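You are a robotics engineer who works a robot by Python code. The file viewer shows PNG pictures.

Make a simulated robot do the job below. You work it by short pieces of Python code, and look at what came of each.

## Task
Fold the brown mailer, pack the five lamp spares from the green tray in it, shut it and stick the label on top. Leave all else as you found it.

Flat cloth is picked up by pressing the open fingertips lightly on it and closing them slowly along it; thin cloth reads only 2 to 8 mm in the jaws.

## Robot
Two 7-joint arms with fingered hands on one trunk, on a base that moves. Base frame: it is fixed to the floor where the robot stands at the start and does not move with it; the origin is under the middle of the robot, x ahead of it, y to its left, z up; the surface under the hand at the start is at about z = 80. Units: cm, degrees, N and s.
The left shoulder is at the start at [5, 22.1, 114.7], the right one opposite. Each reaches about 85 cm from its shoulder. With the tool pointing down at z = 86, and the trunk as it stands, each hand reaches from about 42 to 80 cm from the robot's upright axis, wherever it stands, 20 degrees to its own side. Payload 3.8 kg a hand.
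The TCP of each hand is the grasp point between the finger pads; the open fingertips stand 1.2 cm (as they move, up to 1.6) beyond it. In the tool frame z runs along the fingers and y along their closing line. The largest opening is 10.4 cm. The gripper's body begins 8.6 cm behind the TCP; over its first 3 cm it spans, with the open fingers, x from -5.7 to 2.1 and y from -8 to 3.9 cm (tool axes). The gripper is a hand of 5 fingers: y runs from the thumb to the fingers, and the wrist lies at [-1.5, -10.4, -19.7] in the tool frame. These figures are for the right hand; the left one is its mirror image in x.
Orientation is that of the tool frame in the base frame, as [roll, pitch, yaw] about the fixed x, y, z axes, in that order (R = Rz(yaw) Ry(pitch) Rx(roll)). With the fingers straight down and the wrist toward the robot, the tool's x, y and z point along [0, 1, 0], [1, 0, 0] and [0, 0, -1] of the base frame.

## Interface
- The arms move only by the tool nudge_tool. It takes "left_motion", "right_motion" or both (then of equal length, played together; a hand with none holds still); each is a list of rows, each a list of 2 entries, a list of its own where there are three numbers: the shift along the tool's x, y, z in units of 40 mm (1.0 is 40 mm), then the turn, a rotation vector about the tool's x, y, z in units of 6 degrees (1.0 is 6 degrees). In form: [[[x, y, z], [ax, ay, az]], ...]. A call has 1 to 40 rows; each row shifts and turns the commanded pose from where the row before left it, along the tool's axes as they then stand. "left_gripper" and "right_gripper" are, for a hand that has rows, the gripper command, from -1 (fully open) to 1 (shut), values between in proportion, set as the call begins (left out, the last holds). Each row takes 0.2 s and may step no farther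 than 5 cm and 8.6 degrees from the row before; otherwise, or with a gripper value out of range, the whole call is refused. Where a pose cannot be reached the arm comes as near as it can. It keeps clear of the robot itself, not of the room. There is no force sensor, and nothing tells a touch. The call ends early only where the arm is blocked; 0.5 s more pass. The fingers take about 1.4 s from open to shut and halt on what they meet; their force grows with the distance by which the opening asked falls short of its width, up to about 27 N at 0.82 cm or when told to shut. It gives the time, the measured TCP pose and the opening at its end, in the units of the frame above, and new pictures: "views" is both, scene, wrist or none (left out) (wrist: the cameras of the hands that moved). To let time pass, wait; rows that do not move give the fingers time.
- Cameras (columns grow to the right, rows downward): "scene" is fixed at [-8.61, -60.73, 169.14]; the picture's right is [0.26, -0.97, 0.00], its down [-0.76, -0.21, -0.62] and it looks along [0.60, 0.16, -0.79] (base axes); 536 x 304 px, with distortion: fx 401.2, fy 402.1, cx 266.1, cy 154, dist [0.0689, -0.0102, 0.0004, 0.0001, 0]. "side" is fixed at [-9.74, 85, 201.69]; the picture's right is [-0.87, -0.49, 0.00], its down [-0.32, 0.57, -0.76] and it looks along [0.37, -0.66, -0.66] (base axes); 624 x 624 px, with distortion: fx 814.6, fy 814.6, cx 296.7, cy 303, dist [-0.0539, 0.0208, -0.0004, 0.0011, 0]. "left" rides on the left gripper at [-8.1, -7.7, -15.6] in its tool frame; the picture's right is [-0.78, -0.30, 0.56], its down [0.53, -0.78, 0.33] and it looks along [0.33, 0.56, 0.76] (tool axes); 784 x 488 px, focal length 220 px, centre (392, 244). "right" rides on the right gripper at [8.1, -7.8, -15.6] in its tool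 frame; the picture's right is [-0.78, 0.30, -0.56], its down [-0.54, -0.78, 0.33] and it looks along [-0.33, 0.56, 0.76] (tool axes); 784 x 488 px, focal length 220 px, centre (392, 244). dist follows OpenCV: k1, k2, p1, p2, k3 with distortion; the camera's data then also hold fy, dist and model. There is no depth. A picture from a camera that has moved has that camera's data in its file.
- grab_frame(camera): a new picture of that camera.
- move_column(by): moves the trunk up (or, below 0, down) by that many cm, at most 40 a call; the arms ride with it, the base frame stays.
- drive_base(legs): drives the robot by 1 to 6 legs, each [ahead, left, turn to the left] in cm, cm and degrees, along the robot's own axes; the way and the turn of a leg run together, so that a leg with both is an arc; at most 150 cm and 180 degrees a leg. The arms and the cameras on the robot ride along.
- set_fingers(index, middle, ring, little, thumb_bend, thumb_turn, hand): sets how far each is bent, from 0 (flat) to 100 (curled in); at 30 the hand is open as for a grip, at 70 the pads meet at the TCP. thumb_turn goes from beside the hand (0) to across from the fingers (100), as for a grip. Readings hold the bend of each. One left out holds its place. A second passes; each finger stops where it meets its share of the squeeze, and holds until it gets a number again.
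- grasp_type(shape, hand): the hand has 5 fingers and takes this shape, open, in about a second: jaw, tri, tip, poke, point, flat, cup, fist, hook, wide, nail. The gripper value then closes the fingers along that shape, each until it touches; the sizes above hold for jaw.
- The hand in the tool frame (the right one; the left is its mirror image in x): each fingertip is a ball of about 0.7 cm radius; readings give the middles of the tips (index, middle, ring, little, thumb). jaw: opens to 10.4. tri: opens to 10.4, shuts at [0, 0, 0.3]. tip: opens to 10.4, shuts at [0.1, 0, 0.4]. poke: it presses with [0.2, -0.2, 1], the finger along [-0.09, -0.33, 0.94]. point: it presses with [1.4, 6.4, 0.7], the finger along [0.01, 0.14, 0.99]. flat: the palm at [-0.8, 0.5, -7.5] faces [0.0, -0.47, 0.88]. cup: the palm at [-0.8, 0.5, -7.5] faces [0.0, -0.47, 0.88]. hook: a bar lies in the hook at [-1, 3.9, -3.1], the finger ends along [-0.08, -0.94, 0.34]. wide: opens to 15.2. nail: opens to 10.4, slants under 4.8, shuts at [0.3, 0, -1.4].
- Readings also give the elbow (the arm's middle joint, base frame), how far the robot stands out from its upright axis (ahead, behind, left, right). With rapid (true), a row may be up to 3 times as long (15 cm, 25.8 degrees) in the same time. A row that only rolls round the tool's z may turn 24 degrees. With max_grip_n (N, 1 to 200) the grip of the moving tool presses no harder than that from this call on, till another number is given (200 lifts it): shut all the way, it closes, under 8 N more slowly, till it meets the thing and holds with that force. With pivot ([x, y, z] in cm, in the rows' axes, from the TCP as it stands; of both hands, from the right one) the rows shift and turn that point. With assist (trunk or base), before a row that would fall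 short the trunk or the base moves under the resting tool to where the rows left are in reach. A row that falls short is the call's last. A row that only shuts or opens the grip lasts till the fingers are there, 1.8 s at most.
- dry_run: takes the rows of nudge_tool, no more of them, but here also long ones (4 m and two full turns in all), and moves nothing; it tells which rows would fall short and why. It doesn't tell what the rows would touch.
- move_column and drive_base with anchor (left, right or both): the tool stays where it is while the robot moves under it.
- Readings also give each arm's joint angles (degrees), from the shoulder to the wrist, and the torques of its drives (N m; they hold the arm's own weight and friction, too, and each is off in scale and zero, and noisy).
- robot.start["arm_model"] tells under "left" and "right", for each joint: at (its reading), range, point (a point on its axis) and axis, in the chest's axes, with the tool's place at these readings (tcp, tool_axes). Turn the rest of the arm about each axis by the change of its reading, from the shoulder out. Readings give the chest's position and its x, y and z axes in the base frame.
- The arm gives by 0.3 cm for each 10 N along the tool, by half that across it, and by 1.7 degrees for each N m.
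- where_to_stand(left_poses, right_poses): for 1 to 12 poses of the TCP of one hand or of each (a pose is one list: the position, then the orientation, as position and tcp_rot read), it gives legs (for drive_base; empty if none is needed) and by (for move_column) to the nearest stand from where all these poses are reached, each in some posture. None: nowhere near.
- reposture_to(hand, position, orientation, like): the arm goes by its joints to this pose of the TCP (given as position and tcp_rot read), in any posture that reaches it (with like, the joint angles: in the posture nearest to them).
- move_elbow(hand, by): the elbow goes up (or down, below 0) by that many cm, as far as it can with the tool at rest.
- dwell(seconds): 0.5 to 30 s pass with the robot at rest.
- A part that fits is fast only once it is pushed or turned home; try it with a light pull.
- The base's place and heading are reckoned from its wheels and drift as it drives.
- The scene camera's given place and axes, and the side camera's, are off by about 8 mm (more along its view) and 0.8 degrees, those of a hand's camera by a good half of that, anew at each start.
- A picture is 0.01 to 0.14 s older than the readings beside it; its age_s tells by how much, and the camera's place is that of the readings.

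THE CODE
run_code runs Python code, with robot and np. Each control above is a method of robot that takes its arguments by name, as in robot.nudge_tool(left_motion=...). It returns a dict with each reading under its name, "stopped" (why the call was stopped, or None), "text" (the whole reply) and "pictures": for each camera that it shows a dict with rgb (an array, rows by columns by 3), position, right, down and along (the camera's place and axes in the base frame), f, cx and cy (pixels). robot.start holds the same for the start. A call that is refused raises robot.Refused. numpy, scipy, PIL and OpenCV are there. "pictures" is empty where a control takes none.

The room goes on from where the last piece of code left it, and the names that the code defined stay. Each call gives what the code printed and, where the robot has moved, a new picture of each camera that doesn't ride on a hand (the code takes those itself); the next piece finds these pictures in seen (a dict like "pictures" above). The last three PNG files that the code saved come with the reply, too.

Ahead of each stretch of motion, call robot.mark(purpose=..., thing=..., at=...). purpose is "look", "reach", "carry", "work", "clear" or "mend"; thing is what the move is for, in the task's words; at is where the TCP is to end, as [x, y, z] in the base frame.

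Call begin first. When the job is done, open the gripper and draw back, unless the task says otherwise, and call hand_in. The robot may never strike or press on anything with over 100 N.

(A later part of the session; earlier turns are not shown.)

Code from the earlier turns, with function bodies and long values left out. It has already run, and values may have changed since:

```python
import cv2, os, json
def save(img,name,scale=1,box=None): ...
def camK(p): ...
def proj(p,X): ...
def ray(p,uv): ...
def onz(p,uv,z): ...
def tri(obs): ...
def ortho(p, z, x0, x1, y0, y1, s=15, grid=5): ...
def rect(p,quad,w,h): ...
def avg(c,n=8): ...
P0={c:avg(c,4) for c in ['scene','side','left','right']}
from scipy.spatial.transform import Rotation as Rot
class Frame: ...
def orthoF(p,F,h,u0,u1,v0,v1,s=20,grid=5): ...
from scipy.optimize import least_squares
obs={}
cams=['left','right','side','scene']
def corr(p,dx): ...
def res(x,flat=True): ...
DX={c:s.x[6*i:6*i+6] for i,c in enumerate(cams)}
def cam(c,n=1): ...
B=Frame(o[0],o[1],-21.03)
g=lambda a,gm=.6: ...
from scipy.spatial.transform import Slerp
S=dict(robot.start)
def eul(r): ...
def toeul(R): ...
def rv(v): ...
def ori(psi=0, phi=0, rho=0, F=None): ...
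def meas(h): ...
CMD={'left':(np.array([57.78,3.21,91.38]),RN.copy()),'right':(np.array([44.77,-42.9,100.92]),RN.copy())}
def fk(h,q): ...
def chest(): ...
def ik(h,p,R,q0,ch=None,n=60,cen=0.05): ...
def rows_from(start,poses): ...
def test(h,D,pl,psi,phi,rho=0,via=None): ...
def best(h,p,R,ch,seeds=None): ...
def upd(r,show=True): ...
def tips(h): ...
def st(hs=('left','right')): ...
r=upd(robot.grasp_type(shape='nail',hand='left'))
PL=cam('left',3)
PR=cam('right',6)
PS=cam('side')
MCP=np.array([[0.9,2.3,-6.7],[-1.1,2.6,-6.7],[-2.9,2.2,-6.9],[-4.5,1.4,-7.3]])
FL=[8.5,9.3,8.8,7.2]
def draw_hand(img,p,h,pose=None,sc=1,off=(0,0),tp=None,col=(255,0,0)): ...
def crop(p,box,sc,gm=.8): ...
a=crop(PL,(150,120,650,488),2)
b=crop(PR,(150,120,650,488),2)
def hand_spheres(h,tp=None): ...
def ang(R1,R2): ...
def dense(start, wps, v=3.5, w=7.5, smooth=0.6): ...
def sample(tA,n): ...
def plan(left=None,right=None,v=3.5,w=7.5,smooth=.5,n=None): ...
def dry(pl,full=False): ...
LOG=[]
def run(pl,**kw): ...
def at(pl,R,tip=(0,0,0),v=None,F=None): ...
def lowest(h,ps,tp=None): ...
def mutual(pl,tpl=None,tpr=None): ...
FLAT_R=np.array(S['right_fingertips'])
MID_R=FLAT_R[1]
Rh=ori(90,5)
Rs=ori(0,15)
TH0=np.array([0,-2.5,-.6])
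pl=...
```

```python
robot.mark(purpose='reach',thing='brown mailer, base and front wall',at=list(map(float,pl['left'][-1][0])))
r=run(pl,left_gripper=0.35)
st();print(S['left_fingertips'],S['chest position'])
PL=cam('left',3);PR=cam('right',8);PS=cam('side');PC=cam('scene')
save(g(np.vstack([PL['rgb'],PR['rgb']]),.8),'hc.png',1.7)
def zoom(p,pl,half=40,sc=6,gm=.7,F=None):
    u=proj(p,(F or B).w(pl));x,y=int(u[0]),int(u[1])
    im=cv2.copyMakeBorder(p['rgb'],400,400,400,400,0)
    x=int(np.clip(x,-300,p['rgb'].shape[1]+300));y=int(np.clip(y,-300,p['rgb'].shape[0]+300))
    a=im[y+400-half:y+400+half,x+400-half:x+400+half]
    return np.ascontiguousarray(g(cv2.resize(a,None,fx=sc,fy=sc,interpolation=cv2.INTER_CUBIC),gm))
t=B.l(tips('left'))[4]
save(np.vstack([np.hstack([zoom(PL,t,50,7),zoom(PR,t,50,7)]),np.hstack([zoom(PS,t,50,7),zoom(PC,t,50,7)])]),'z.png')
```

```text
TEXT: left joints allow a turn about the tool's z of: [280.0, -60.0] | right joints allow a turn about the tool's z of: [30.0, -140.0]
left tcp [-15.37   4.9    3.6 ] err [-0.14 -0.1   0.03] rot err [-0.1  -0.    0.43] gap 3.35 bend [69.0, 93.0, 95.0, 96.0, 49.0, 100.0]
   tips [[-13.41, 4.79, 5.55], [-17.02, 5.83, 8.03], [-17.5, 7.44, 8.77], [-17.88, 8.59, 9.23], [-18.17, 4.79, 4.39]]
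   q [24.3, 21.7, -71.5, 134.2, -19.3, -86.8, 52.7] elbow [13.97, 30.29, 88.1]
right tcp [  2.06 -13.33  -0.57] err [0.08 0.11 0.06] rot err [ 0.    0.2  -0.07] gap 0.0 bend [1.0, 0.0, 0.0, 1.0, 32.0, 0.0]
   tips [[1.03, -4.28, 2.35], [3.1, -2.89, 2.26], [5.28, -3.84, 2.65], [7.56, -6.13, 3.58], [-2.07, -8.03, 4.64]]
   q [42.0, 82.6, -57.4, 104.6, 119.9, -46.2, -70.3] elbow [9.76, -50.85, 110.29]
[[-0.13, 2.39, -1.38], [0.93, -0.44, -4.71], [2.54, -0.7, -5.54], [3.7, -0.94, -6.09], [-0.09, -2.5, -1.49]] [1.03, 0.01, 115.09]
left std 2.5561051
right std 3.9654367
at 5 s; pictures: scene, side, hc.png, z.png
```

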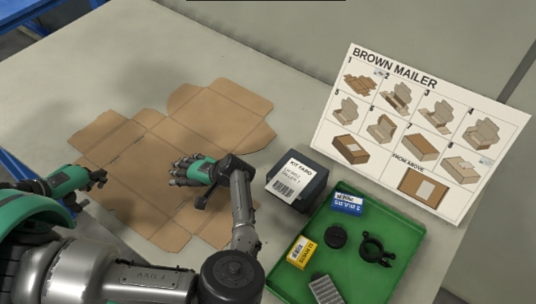

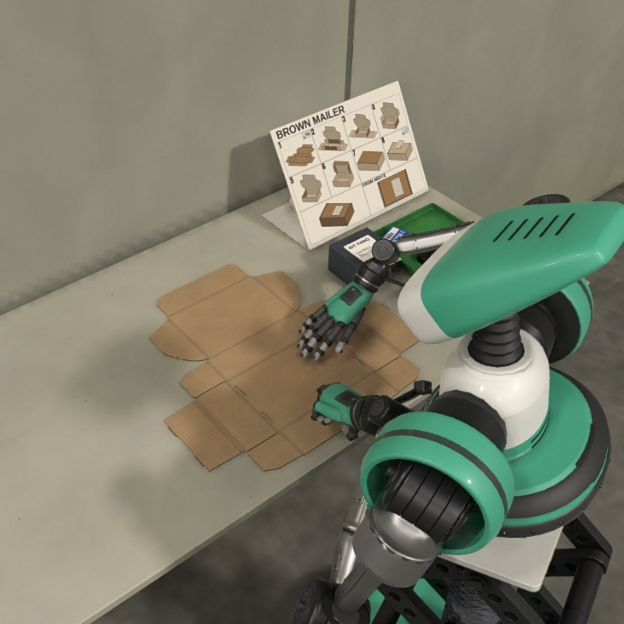

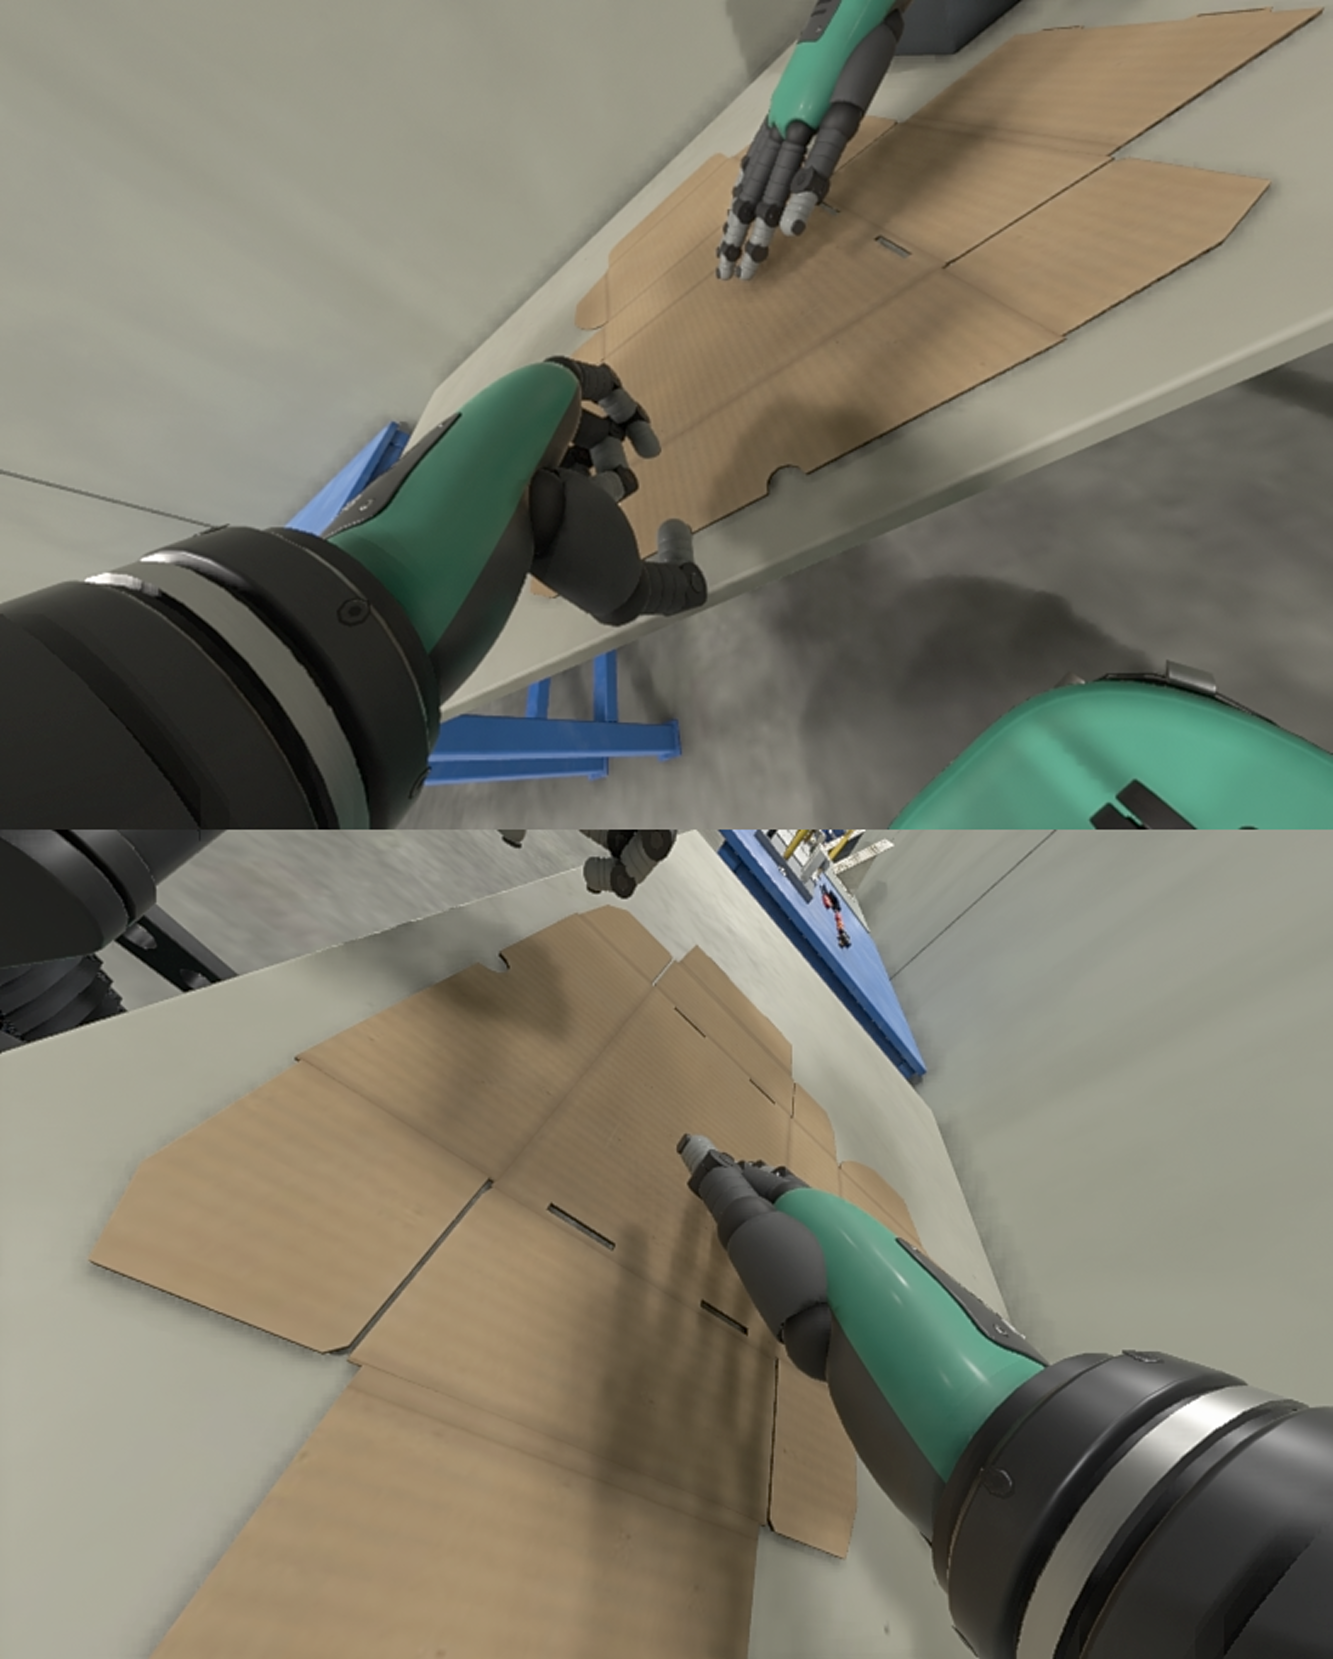

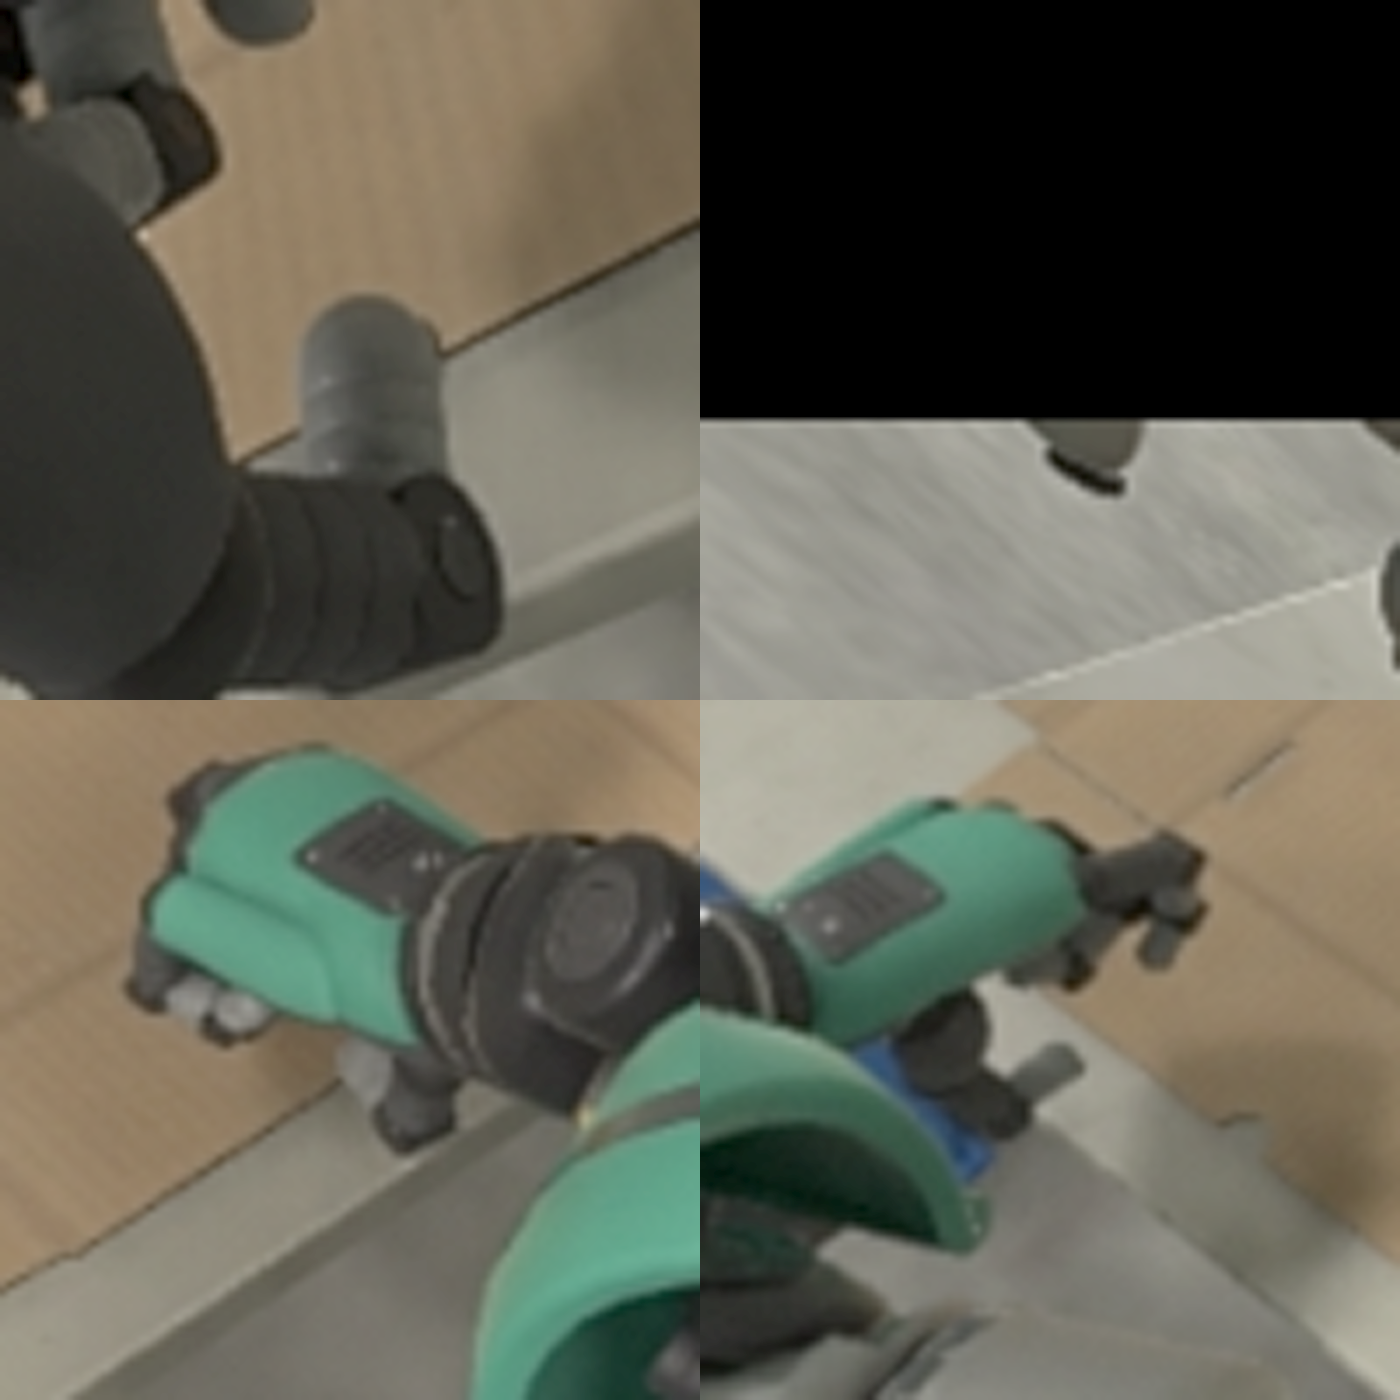

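```python
def unzoom(p,pl,zxy,half=50,sc=7):
    u=proj(p,B.w(pl));return np.array([int(u[0])-half+(zxy[0]+.5)/sc-.5,int(u[1])-half+(zxy[1]+.5)/sc-.5])
pL,RL=meas('left')
def intool(p,uv,x):
    C,v=ray(p,uv);C=(C-pL)@RL;v=v[0]@RL;return C+v*(x-C[0])/v[0]
print('IP',intool(PL,unzoom(PL,t,(460,555)),-1.0),'tip',intool(PL,unzoom(PL,t,(372,362)),-0.09))
print('thumb tip px pred',proj(PL,tips('left')[4]),'seen',unzoom(PL,t,(372,362)))
print('nail ends R cam',[ (onz(PR,unzoom(PR,t,z),83.5)[0]-B.o)@B.R for z in [(348,455),(425,490)]])
print('tri IP',(tri([(PL,unzoom(PL,t,(420,570))),(PC,unzoom(PC,t,(300,410)))])[0]-pL)@RL,'tri tip',(tri([(PL,unzoom(PL,t,(372,362))),(PC,unzoom(PC,t,(362,362)))])[0]-pL)@RL)
P1={'left':PL,'right':PR,'side':PS,'scene':PC}
save(orthoF(PL,B,0.2,-21,17,-32,16,s=30,grid=2),'b_left.png')
save(orthoF(PR,B,0.2,-21,17,-32,16,s=30,grid=2),'b_right.png')
```

```text
IP [-1.   -4.88 -2.41] tip [-0.09 -2.51 -1.23]
thumb tip px pred [394.81 313.87] seen [396.71 314.29]
nail ends R cam [array([-17.87,   4.52,   3.5 ]), array([-17.25,   5.45,   3.5 ])]
tri IP [-0.51 -4.84 -2.27] tri tip [-0.14 -2.53 -1.09]
at 5 s; pictures: b_left.png, b_right.png
```

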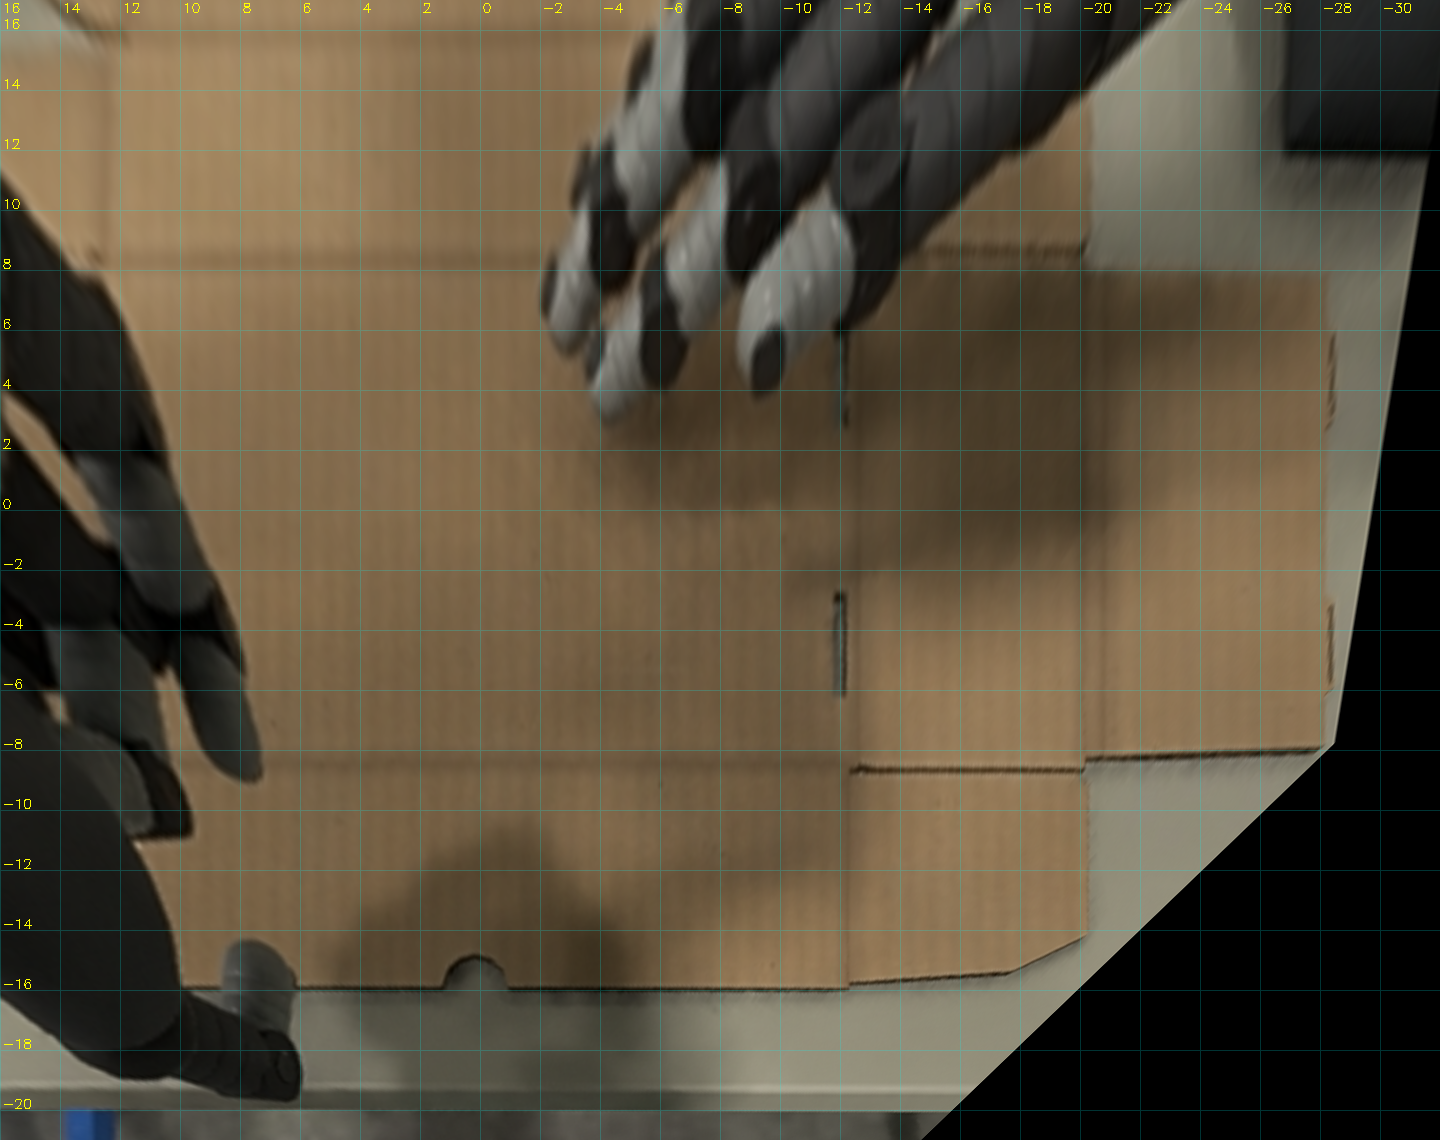

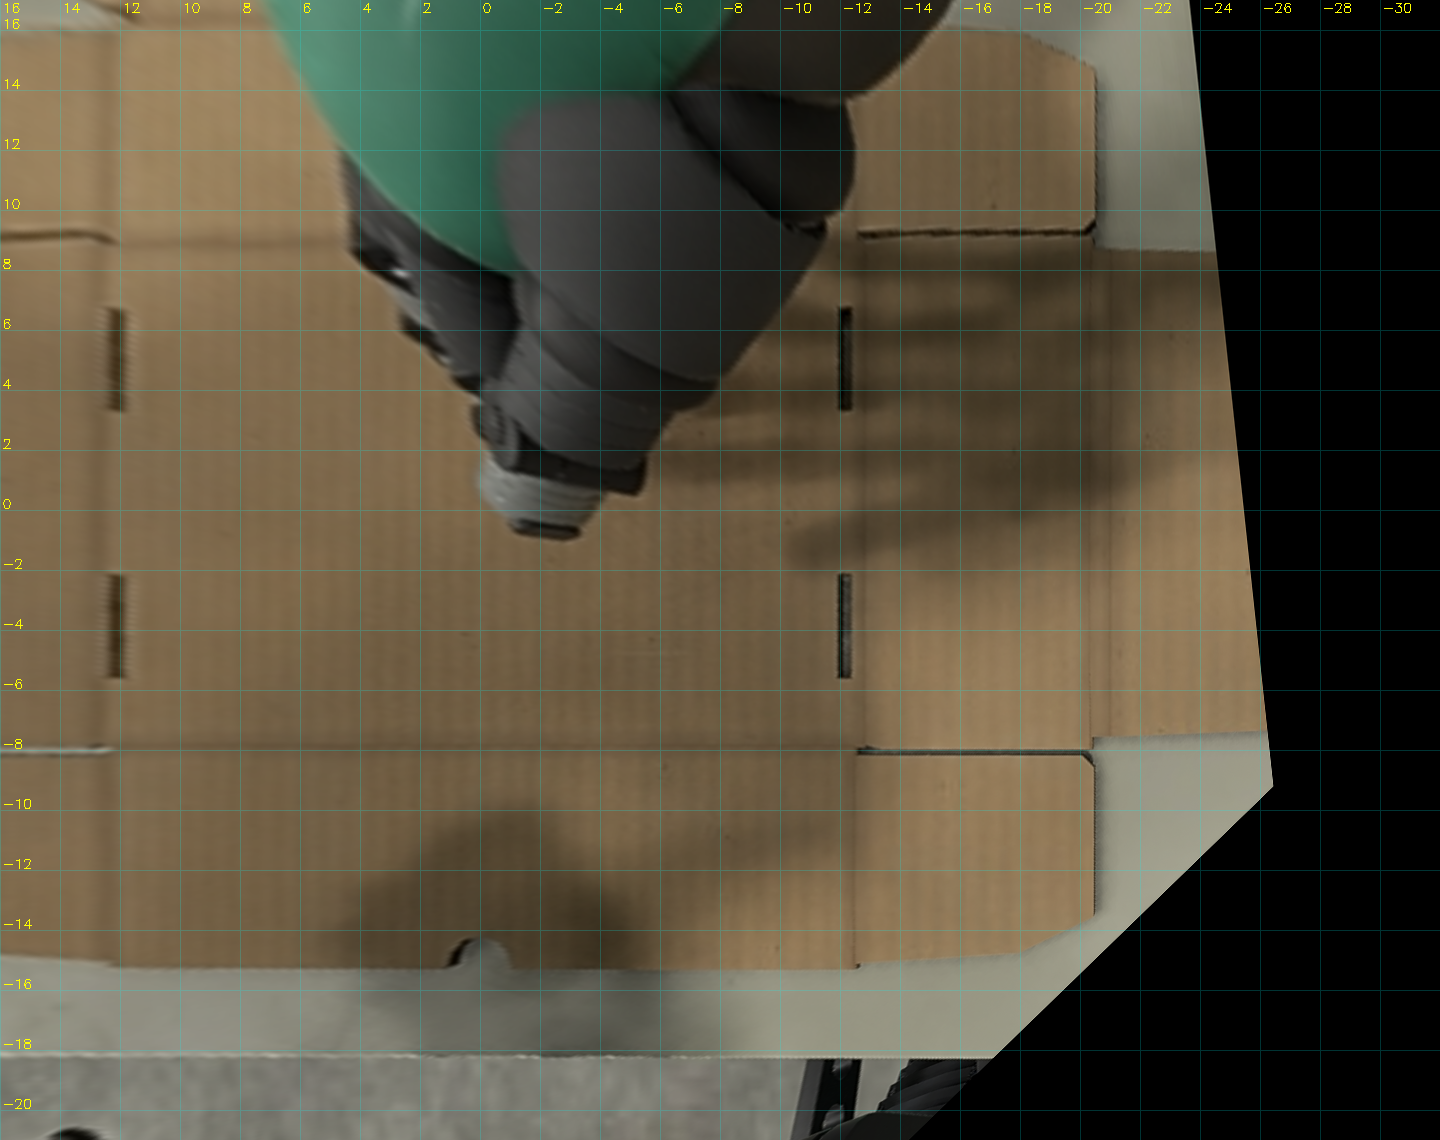

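```python
def marks(im,p,pts,box,sc):
    for q in proj(p,pts): cv2.circle(im,(int((q[0]-box[0]+.5)*sc),int((q[1]-box[1]+.5)*sc)),3,(255,0,0),-1)
    return im
bx1=(400,100,500,180);bx2=(285,300,365,380);bx3=(155,145,235,205)
a=marks(crop(PL,bx1,10),PL,tips('right'),bx1,10);b=marks(crop(PS,bx2,10),PS,tips('right'),bx2,10)
save(np.hstack([a,b]),'z.png')
save(marks(crop(PC,bx3,12),PC,tips('right'),bx3,12),'z2.png')
S1={k:v for k,v in S.items()}
```

```text
at 5 s; pictures: z.png, z2.png
```

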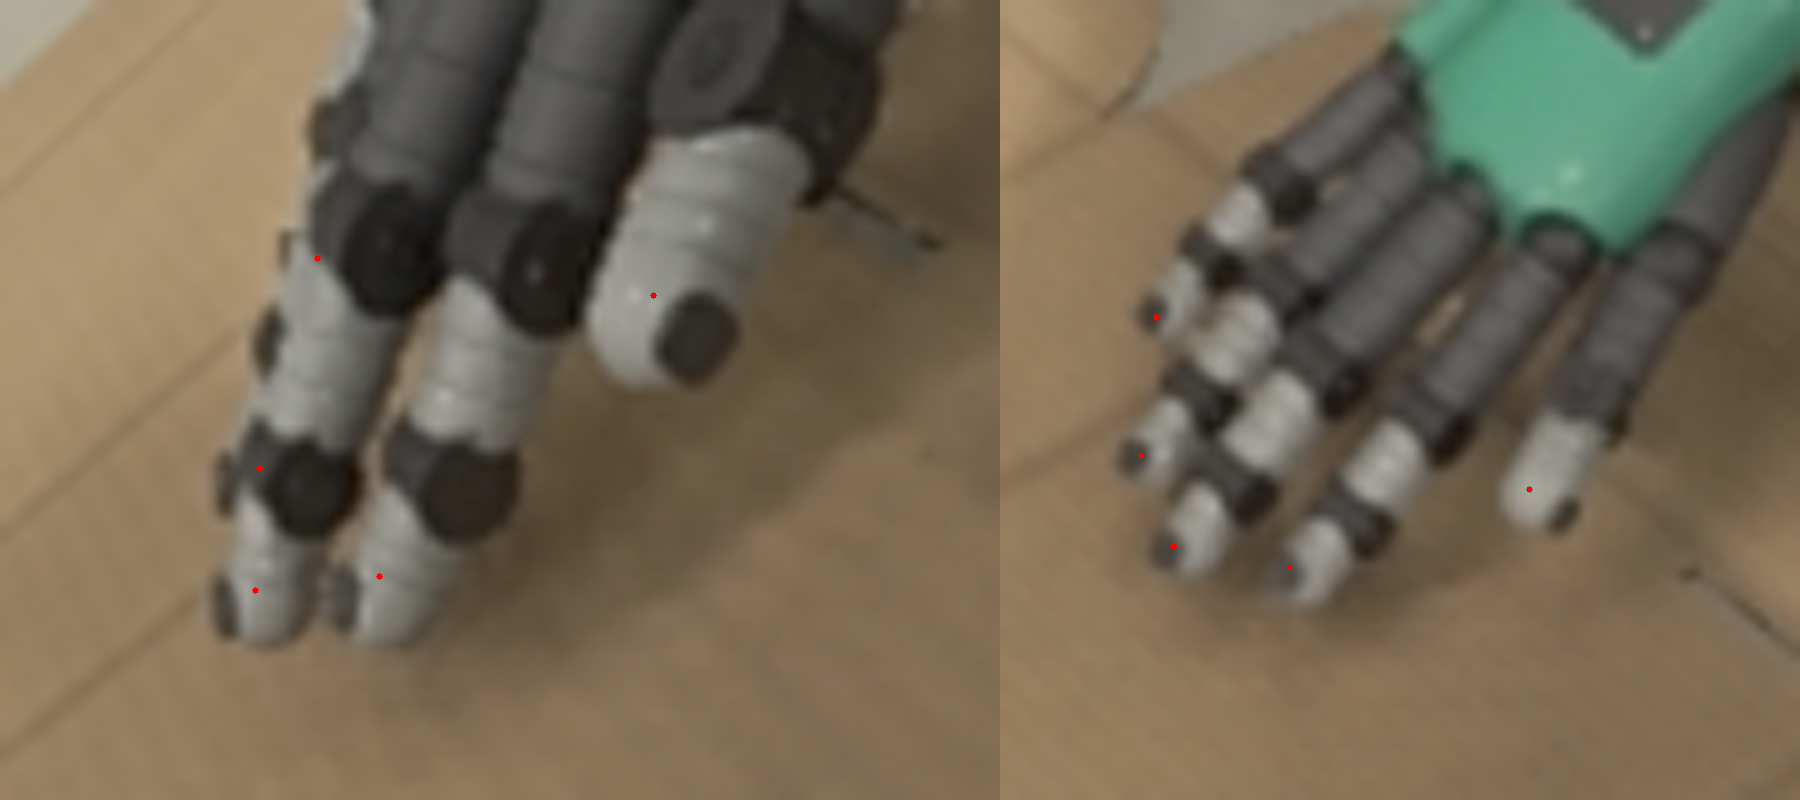

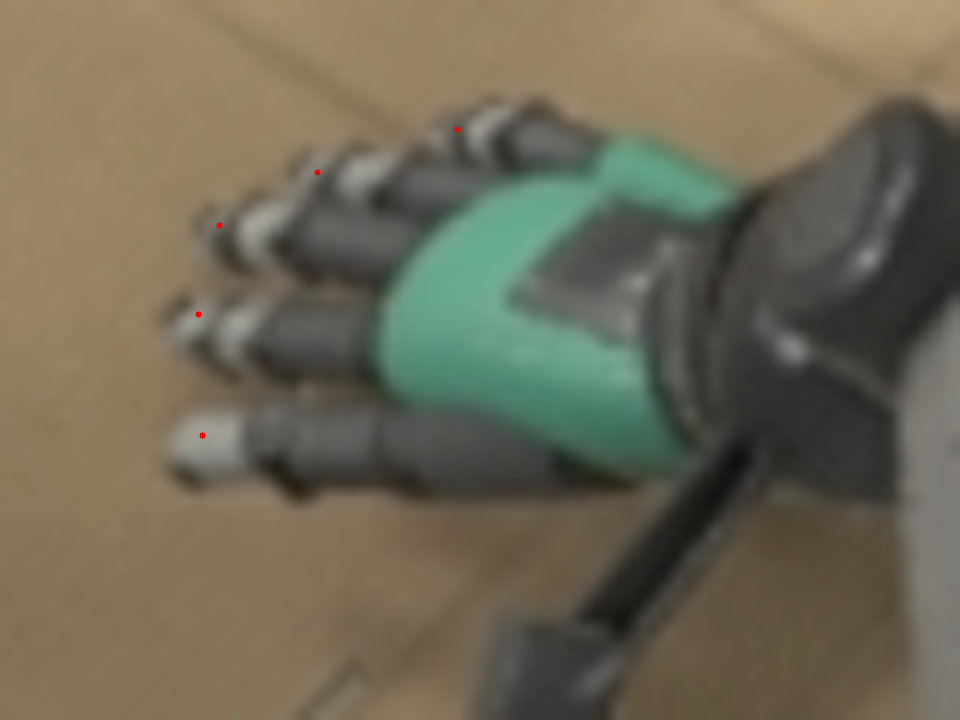

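```python
def uncorr(p,dx):
    q=dict(p);K,d,R2,C=camK(p)
    R=Rot.from_rotvec(np.radians(dx[3:])).as_matrix().T@R2
    q['position']=C-dx[:3]@R;q['right'],q['down'],q['along']=R;return q
IM={c+'0':(c,P0[c]) for c in cams}
IM['left1']=('left',uncorr(PL,DX['left']));IM['right1']=('right',uncorr(PR,DX['right']))
O={k:{c+'0':u for c,u in d.items()} for k,d in obs.items()}
def addo(im,p,d):
    for k,(cc,r) in d.items(): O.setdefault(k,{})[im]=proj(p,B.w([17-r/30,16-cc/30,.2]))
addo('left1',PL,dict(sRf1=(840,592),sRf2=(840,696),sRb2=(840,427),notch=(476,955),FR=(849,988),cFR=(1086,935),iRb=(1328,277)))
addo('right1',PR,dict(sRf1=(845,574),sRf2=(845,678),sRb1=(845,307),sRb2=(845,410),sLb1=(117,309),sLb2=(117,411),sLf1=(116,575),sLf2=(116,678),notch=(479,937),FR=(858,968),cFR=(1094,914),eR=(1096,70)))
def cz(box,sc,xy): return np.array([box[0]+xy[0]/sc-.5,box[1]+xy[1]/sc-.5])
def tw(Sx,h,i): return eul(Sx[h+'_tcp_rot'])@np.array(Sx[h+'_fingertips'][i])+np.array(Sx[h+'_position'])
S0=robot.start
KN=[('left1',tw(S1,'right',0),cz(bx1,10,(388,598))),('left1',tw(S1,'right',1),cz(bx1,10,(268,606))),('left1',tw(S1,'right',4),cz(bx1,10,(652,325))),
('side0',tw(S1,'right',0),cz(bx2,10,(312,574))),('side0',tw(S1,'right',1),cz(bx2,10,(194,543))),('side0',tw(S1,'right',4),cz(bx2,10,(535,497))),
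('scene0',tw(S1,'right',0),cz(bx3,12,(192,328))),('scene0',tw(S1,'right',4),cz(bx3,12,(200,448))),('scene0',tw(S1,'right',1),cz(bx3,12,(218,232))),
('left1',tw(S1,'left',4),np.array([396.71,314.29])),
('left0',tw(S0,'left',4),np.array([422.0,364.6])),('left0',tw(S0,'left',0),np.array([384.6,236])),('left0',tw(S0,'left',1),np.array([371.2,244.6])),
('right0',tw(S0,'right',4),np.array([369.6,364.6])),('right0',tw(S0,'right',0),np.array([404.6,235.6])),('right0',tw(S0,'right',1),np.array([417.2,243.6]))]
keys=list(O);ims=list(IM)
X0=np.array([onz(IM[list(O[k])[0]][1],list(O[k].values())[0],80.2)[0] for k in keys])
sig={'left':(.4,.45),'right':(.4,.45),'side':(.7,.7),'scene':(.7,.7)}
def res(x):
    r=[];dx={c:x[6*i:6*i+6] for i,c in enumerate(cams)};zt=x[24]
    nz=x[25:25+6*len(ims)].reshape(-1,6);X=x[25+6*len(ims):].reshape(-1,3)
    Q={n:corr(IM[n][1],dx[IM[n][0]]+nz[i]) for i,n in enumerate(ims)}
    for c in cams: r+=list(dx[c][:3]/sig[c][0])+list(dx[c][3:]/sig[c][1])
    for i,n in enumerate(ims): r+=list(nz[i]/(0.08 if n[0] in 'lr' else .001))
    r.append((zt-80.2)/.5)
    for k,Xk in zip(keys,X):
        for c,u in O[k].items(): r+=list((proj(Q[c],Xk)-u)/.6)
        r.append((Xk[2]-zt)/(0.05 if k[0]=='s' and k!='sp1' else .15))
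    for n,Xk,u in KN: r+=list((proj(Q[n],Xk)-u)/(1.5 if n[0] in 'lr' else .8))
    return np.array(r)
s=least_squares(res,np.r_[np.zeros(24),80.2,np.zeros(6*len(ims)),X0.ravel()],x_scale='jac')
cov=np.linalg.inv(s.jac.T@s.jac);n0=25+6*len(ims)
print(s.cost,len(s.fun),'z',s.x[24],np.sqrt(cov[24,24]),'sd',np.sqrt(cov[n0,n0]),np.sqrt(cov[n0+1,n0+1]))
DX={c:s.x[6*i:6*i+6] for i,c in enumerate(cams)};print(DX);print(s.x[25:n0].reshape(-1,6));print(s.fun[-32:])
XF=dict(zip(keys,s.x[n0:].reshape(-1,3)))
sl=np.array([XF[k] for k in keys if k[:2] in('sL','sR')]);o=sl.mean(0);d=sl[:4].mean(0)-sl[4:].mean(0)
B=Frame(o[0],o[1],np.degrees(np.arctan2(d[1],d[0]))-90);print(B.o,B.yaw)
for k in keys: print(k,B.l(XF[k]))
```

```text
17.388828640429345 265 z 80.22480944932569 0.07991886622980326 sd 0.07881337704189328 0.07145317860461514
{'left': array([-0.15, -0.4 ,  0.12, -0.09,  0.27,  0.1 ]), 'right': array([-0.34, -0.33, -0.1 ,  0.26, -0.19, -0.32]), 'side': array([ 0.04, -0.  ,  0.01,  0.35, -0.17,  0.4 ]), 'scene': array([ 0.23,  0.1 ,  0.34,  0.35, -0.25,  0.04])}
[[-0.03 -0.04  0.04 -0.01  0.01  0.01]
 [ 0.04  0.02  0.04  0.01 -0.03 -0.02]
 [ 0.   -0.    0.    0.   -0.    0.  ]
 [ 0.    0.    0.    0.   -0.    0.  ]
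 [ 0.02  0.03 -0.03  0.01  0.   -0.01]
 [-0.05 -0.03 -0.04  0.    0.03  0.01]]
[ 0.2  -0.85 -0.13 -0.42  1.03 -1.37 -0.78 -0.43 -0.55  0.76  1.32 -0.57  0.62 -0.01  0.3   0.1   0.16  0.69 -0.1   1.52 -0.88 -1.17 -0.28  0.53  0.41  0.49
 -0.45 -0.51 -0.03  0.26 -0.07  0.84]
[ 45.27 -16.7   80.  ] -21.134130580165575
sLb1 [ 6.17 12.22  0.22]
sLb2 [ 2.73 12.2   0.23]
sLf1 [-2.71 12.23  0.23]
sLf2 [-6.19 12.2   0.23]
sRb1 [  6.2  -12.2    0.23]
sRb2 [  2.74 -12.21   0.24]
sRf1 [ -2.73 -12.22   0.23]
sRf2 [ -6.21 -12.22   0.23]
iLb [ 7.9  28.32  0.18]
iLf [-7.74 28.36  0.13]
iRb [  7.74 -28.43   0.22]
dL [29.49 18.24  0.23]
dR [ 29.36 -18.41   0.24]
eL [14.2  20.49  0.21]
eR [ 14.17 -20.57   0.19]
notch [-14.83  -0.04   0.22]
sp1 [ 17.45 -22.57   0.16]
lidL [32.35 11.24  0.24]
FR [-15.91 -12.58   0.15]
cFR [-14.11 -20.5    0.13]
at 5 s; pictures: none, as the robot has not moved
```

```python
THL=np.array(S['left_fingertips'][4]);print(THL)
Rh=ori(90,5);Rs=ori(0,5)
pl=plan(right=[at([3,-3,0.6],Rh,MID_R,.7)],left=[at([-17.3,5,1.8],Rs,THL,1.2),at([-17.2,5,0.9],Rs,THL,.5)],smooth=.4)
if dry(pl):
    robot.mark(purpose='reach',thing='brown mailer, base and front wall',at=list(map(float,pl['left'][-1][0])))
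    run(pl);st();print(S['left_fingertips'],S['right_fingertips']);print(S['left_joint torques'],S['right_joint torques'],S1['left_joint torques'],S1['right_joint torques'])
    PL=cam('left',3);PR=cam('right',8);t=B.l(tips('left'))[4]
    save(np.hstack([zoom(PL,t,50,8),zoom(PR,t,40,10)]),'z.png')
```

```text
[-0.09 -2.5  -1.49]
6 rows: every row is in reach
TEXT: left joints allow a turn about the tool's z of: [250.0, -60.0] | right joints allow a turn about the tool's z of: [30.0, -140.0]
left tcp [-14.55   4.99  -0.29] err [ 0.03 -0.1   0.08] rot err [-0.   -0.3  -0.07] gap 3.35 bend [69.0, 93.0, 95.0, 96.0, 49.0, 100.0]
   tips [[-12.3, 4.86, 1.3], [-15.42, 5.92, 4.36], [-15.76, 7.53, 5.16], [-16.05, 8.69, 5.69], [-17.18, 4.9, 0.96]]
   q [25.8, 19.5, -67.6, 126.8, -8.3, -87.3, 50.3] elbow [14.93, 29.22, 88.0]
right tcp [  2.   -13.33  -2.09] err [0.02 0.11 0.14] rot err [0.1  0.1  0.03] gap 0.0 bend [0.0, 0.0, 0.0, 1.0, 32.0, 0.0]
   tips [[0.89, -4.04, 1.06], [3.07, -2.86, 0.82], [5.2, -3.84, 1.15], [7.48, -6.13, 2.09], [-2.15, -8.05, 3.12]]
   q [41.1, 80.5, -57.9, 102.5, 119.6, -45.5, -71.8] elbow [10.04, -50.33, 109.31]
[[-0.13, 2.39, -1.38], [0.93, -0.44, -4.71], [2.54, -0.7, -5.54], [3.7, -0.94, -6.09], [-0.09, -2.5, -1.49]] [[1.11, 9.54, -2.31], [-1.07, 10.69, -1.97], [-3.2, 9.74, -2.39], [-5.48, 7.54, -3.53], [4.15, 5.73, -4.71]]
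[4.88, -4.32, 3.39, 8.34, -0.86, 0.75, 0.12] [9.13, 8.99, 6.89, 1.79, 0.66, 0.09, 0.08] [4.64, -3.88, 3.11, 8.29, -0.84, 0.8, 0.06] [8.27, 10.37, 7.42, 1.5, 0.86, 0.24, 0.03]
left std 5.412597
right std 4.895078
at 7 s; pictures: scene, side, z.png
```

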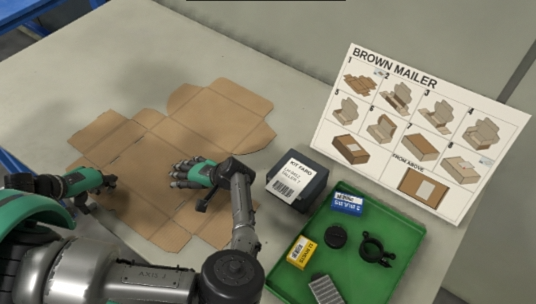

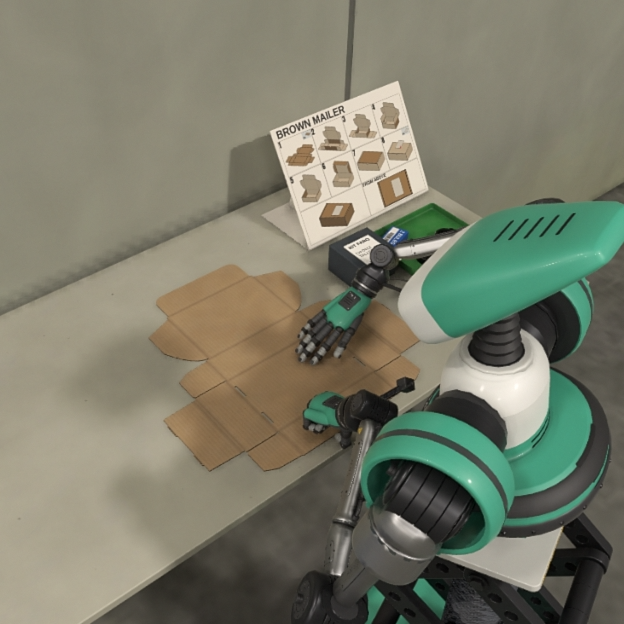

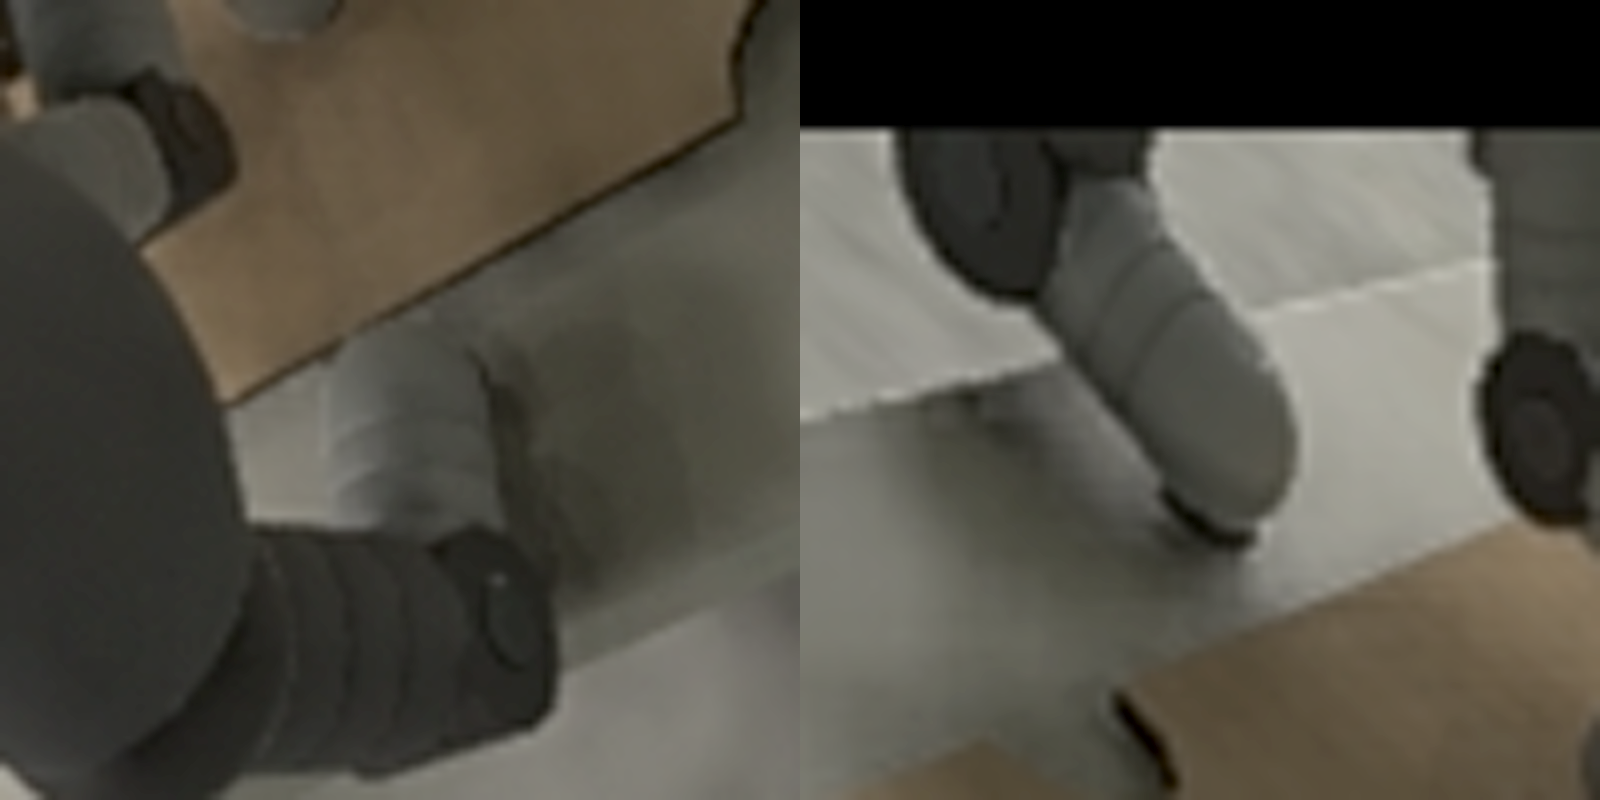

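```python
def wrench(h,Sa,Sb):
    # force on the tool from the change of torques (rough)
    c,Rc=chest();pp,RR,pts,axs=fk(h,Sb[h+'_joint angles']);J=np.cross(axs,pp-pts)/100
    d=np.array(Sb[h+'_joint torques'])-np.array(Sa[h+'_joint torques']);w=1/np.array([.8,.8,.5,.5,.15,.15,.1])
    return np.linalg.lstsq(J*w[:,None],d*w,rcond=None)[0]@Rc.T@B.R,d
S2=dict(S)
pl=plan(right=[at([3,-3,0.2],Rh,MID_R,.25),at([3,-3,0.2],Rh,MID_R,.25)],left=[at([-17.1,5,0.75],Rs,THL,.25),at([-15.85,5,0.75],Rs,THL,.35)],smooth=.3)
pl['right']=[at([3,-3,0.4],Rh,MID_R)]+[at([3,-3,0.2],Rh,MID_R)]*(len(pl['left'])-1)
robot.mark(purpose='work',thing='brown mailer, front wall',at=list(map(float,pl['left'][-1][0])))
run(pl);st();print(S['left_fingertips'],S['right_fingertips']);print(wrench('left',S2,S),wrench('right',S2,S))
PL=cam('left',3);PR=cam('right',8);t=B.l(tips('left'))[4]
save(np.hstack([zoom(PL,t,50,8),zoom(PR,t,40,10)]),'z.png')
save(orthoF(PL,B,0.2,-21,17,-32,16,s=25,grid=2),'b_left.png')
```

```text
TEXT: left joints allow a turn about the tool's z of: [250.0, -60.0] | right joints allow a turn about the tool's z of: [30.0, -140.0]
left tcp [-13.38   5.1   -0.47] err [-0.15  0.01  0.05] rot err [-0.   -0.2  -0.07] gap 3.38 bend [69.0, 93.0, 95.0, 96.0, 48.0, 100.0]
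   tips [[-11.13, 4.97, 1.12], [-14.25, 6.03, 4.18], [-14.58, 7.64, 4.98], [-14.87, 8.8, 5.51], [-15.99, 4.92, 0.79]]
   q [26.7, 18.3, -66.6, 124.4, -7.2, -86.4, 49.5] elbow [15.48, 28.78, 87.83]
right tcp [  1.94 -13.45  -2.19] err [-0.04 -0.01  0.44] rot err [ 0.7   0.1  -0.27] gap 0.0 bend [0.0, 0.0, 0.0, 1.0, 32.0, 0.0]
   tips [[0.89, -4.06, 1.32], [3.15, -2.97, 0.99], [5.19, -4.01, 1.15], [7.46, -6.33, 2.06], [-2.07, -8.28, 3.01]]
   q [40.7, 80.4, -57.8, 102.0, 120.2, -45.0, -72.6] elbow [10.32, -50.68, 109.52]
[[-0.13, 2.39, -1.38], [0.93, -0.44, -4.71], [2.54, -0.7, -5.54], [3.7, -0.94, -6.09], [-0.18, -2.48, -1.49]] [[1.1, 9.69, -2.56], [-1.16, 10.75, -2.12], [-3.2, 9.74, -2.39], [-5.48, 7.54, -3.53], [4.04, 5.65, -4.65]]
(array([ 4.72, -1.69, -1.33]), array([ 1.38, -0.5 ,  1.07, -0.46, -0.23,  0.71,  0.09])) (array([-0.84, -0.78, -2.47]), array([-1.92,  1.13, -1.36,  0.16, -0.18, -0.27, -0.24]))
left std 1.8754166
right std 3.3917327
at 9 s; pictures: scene, side, z.png, b_left.png
```

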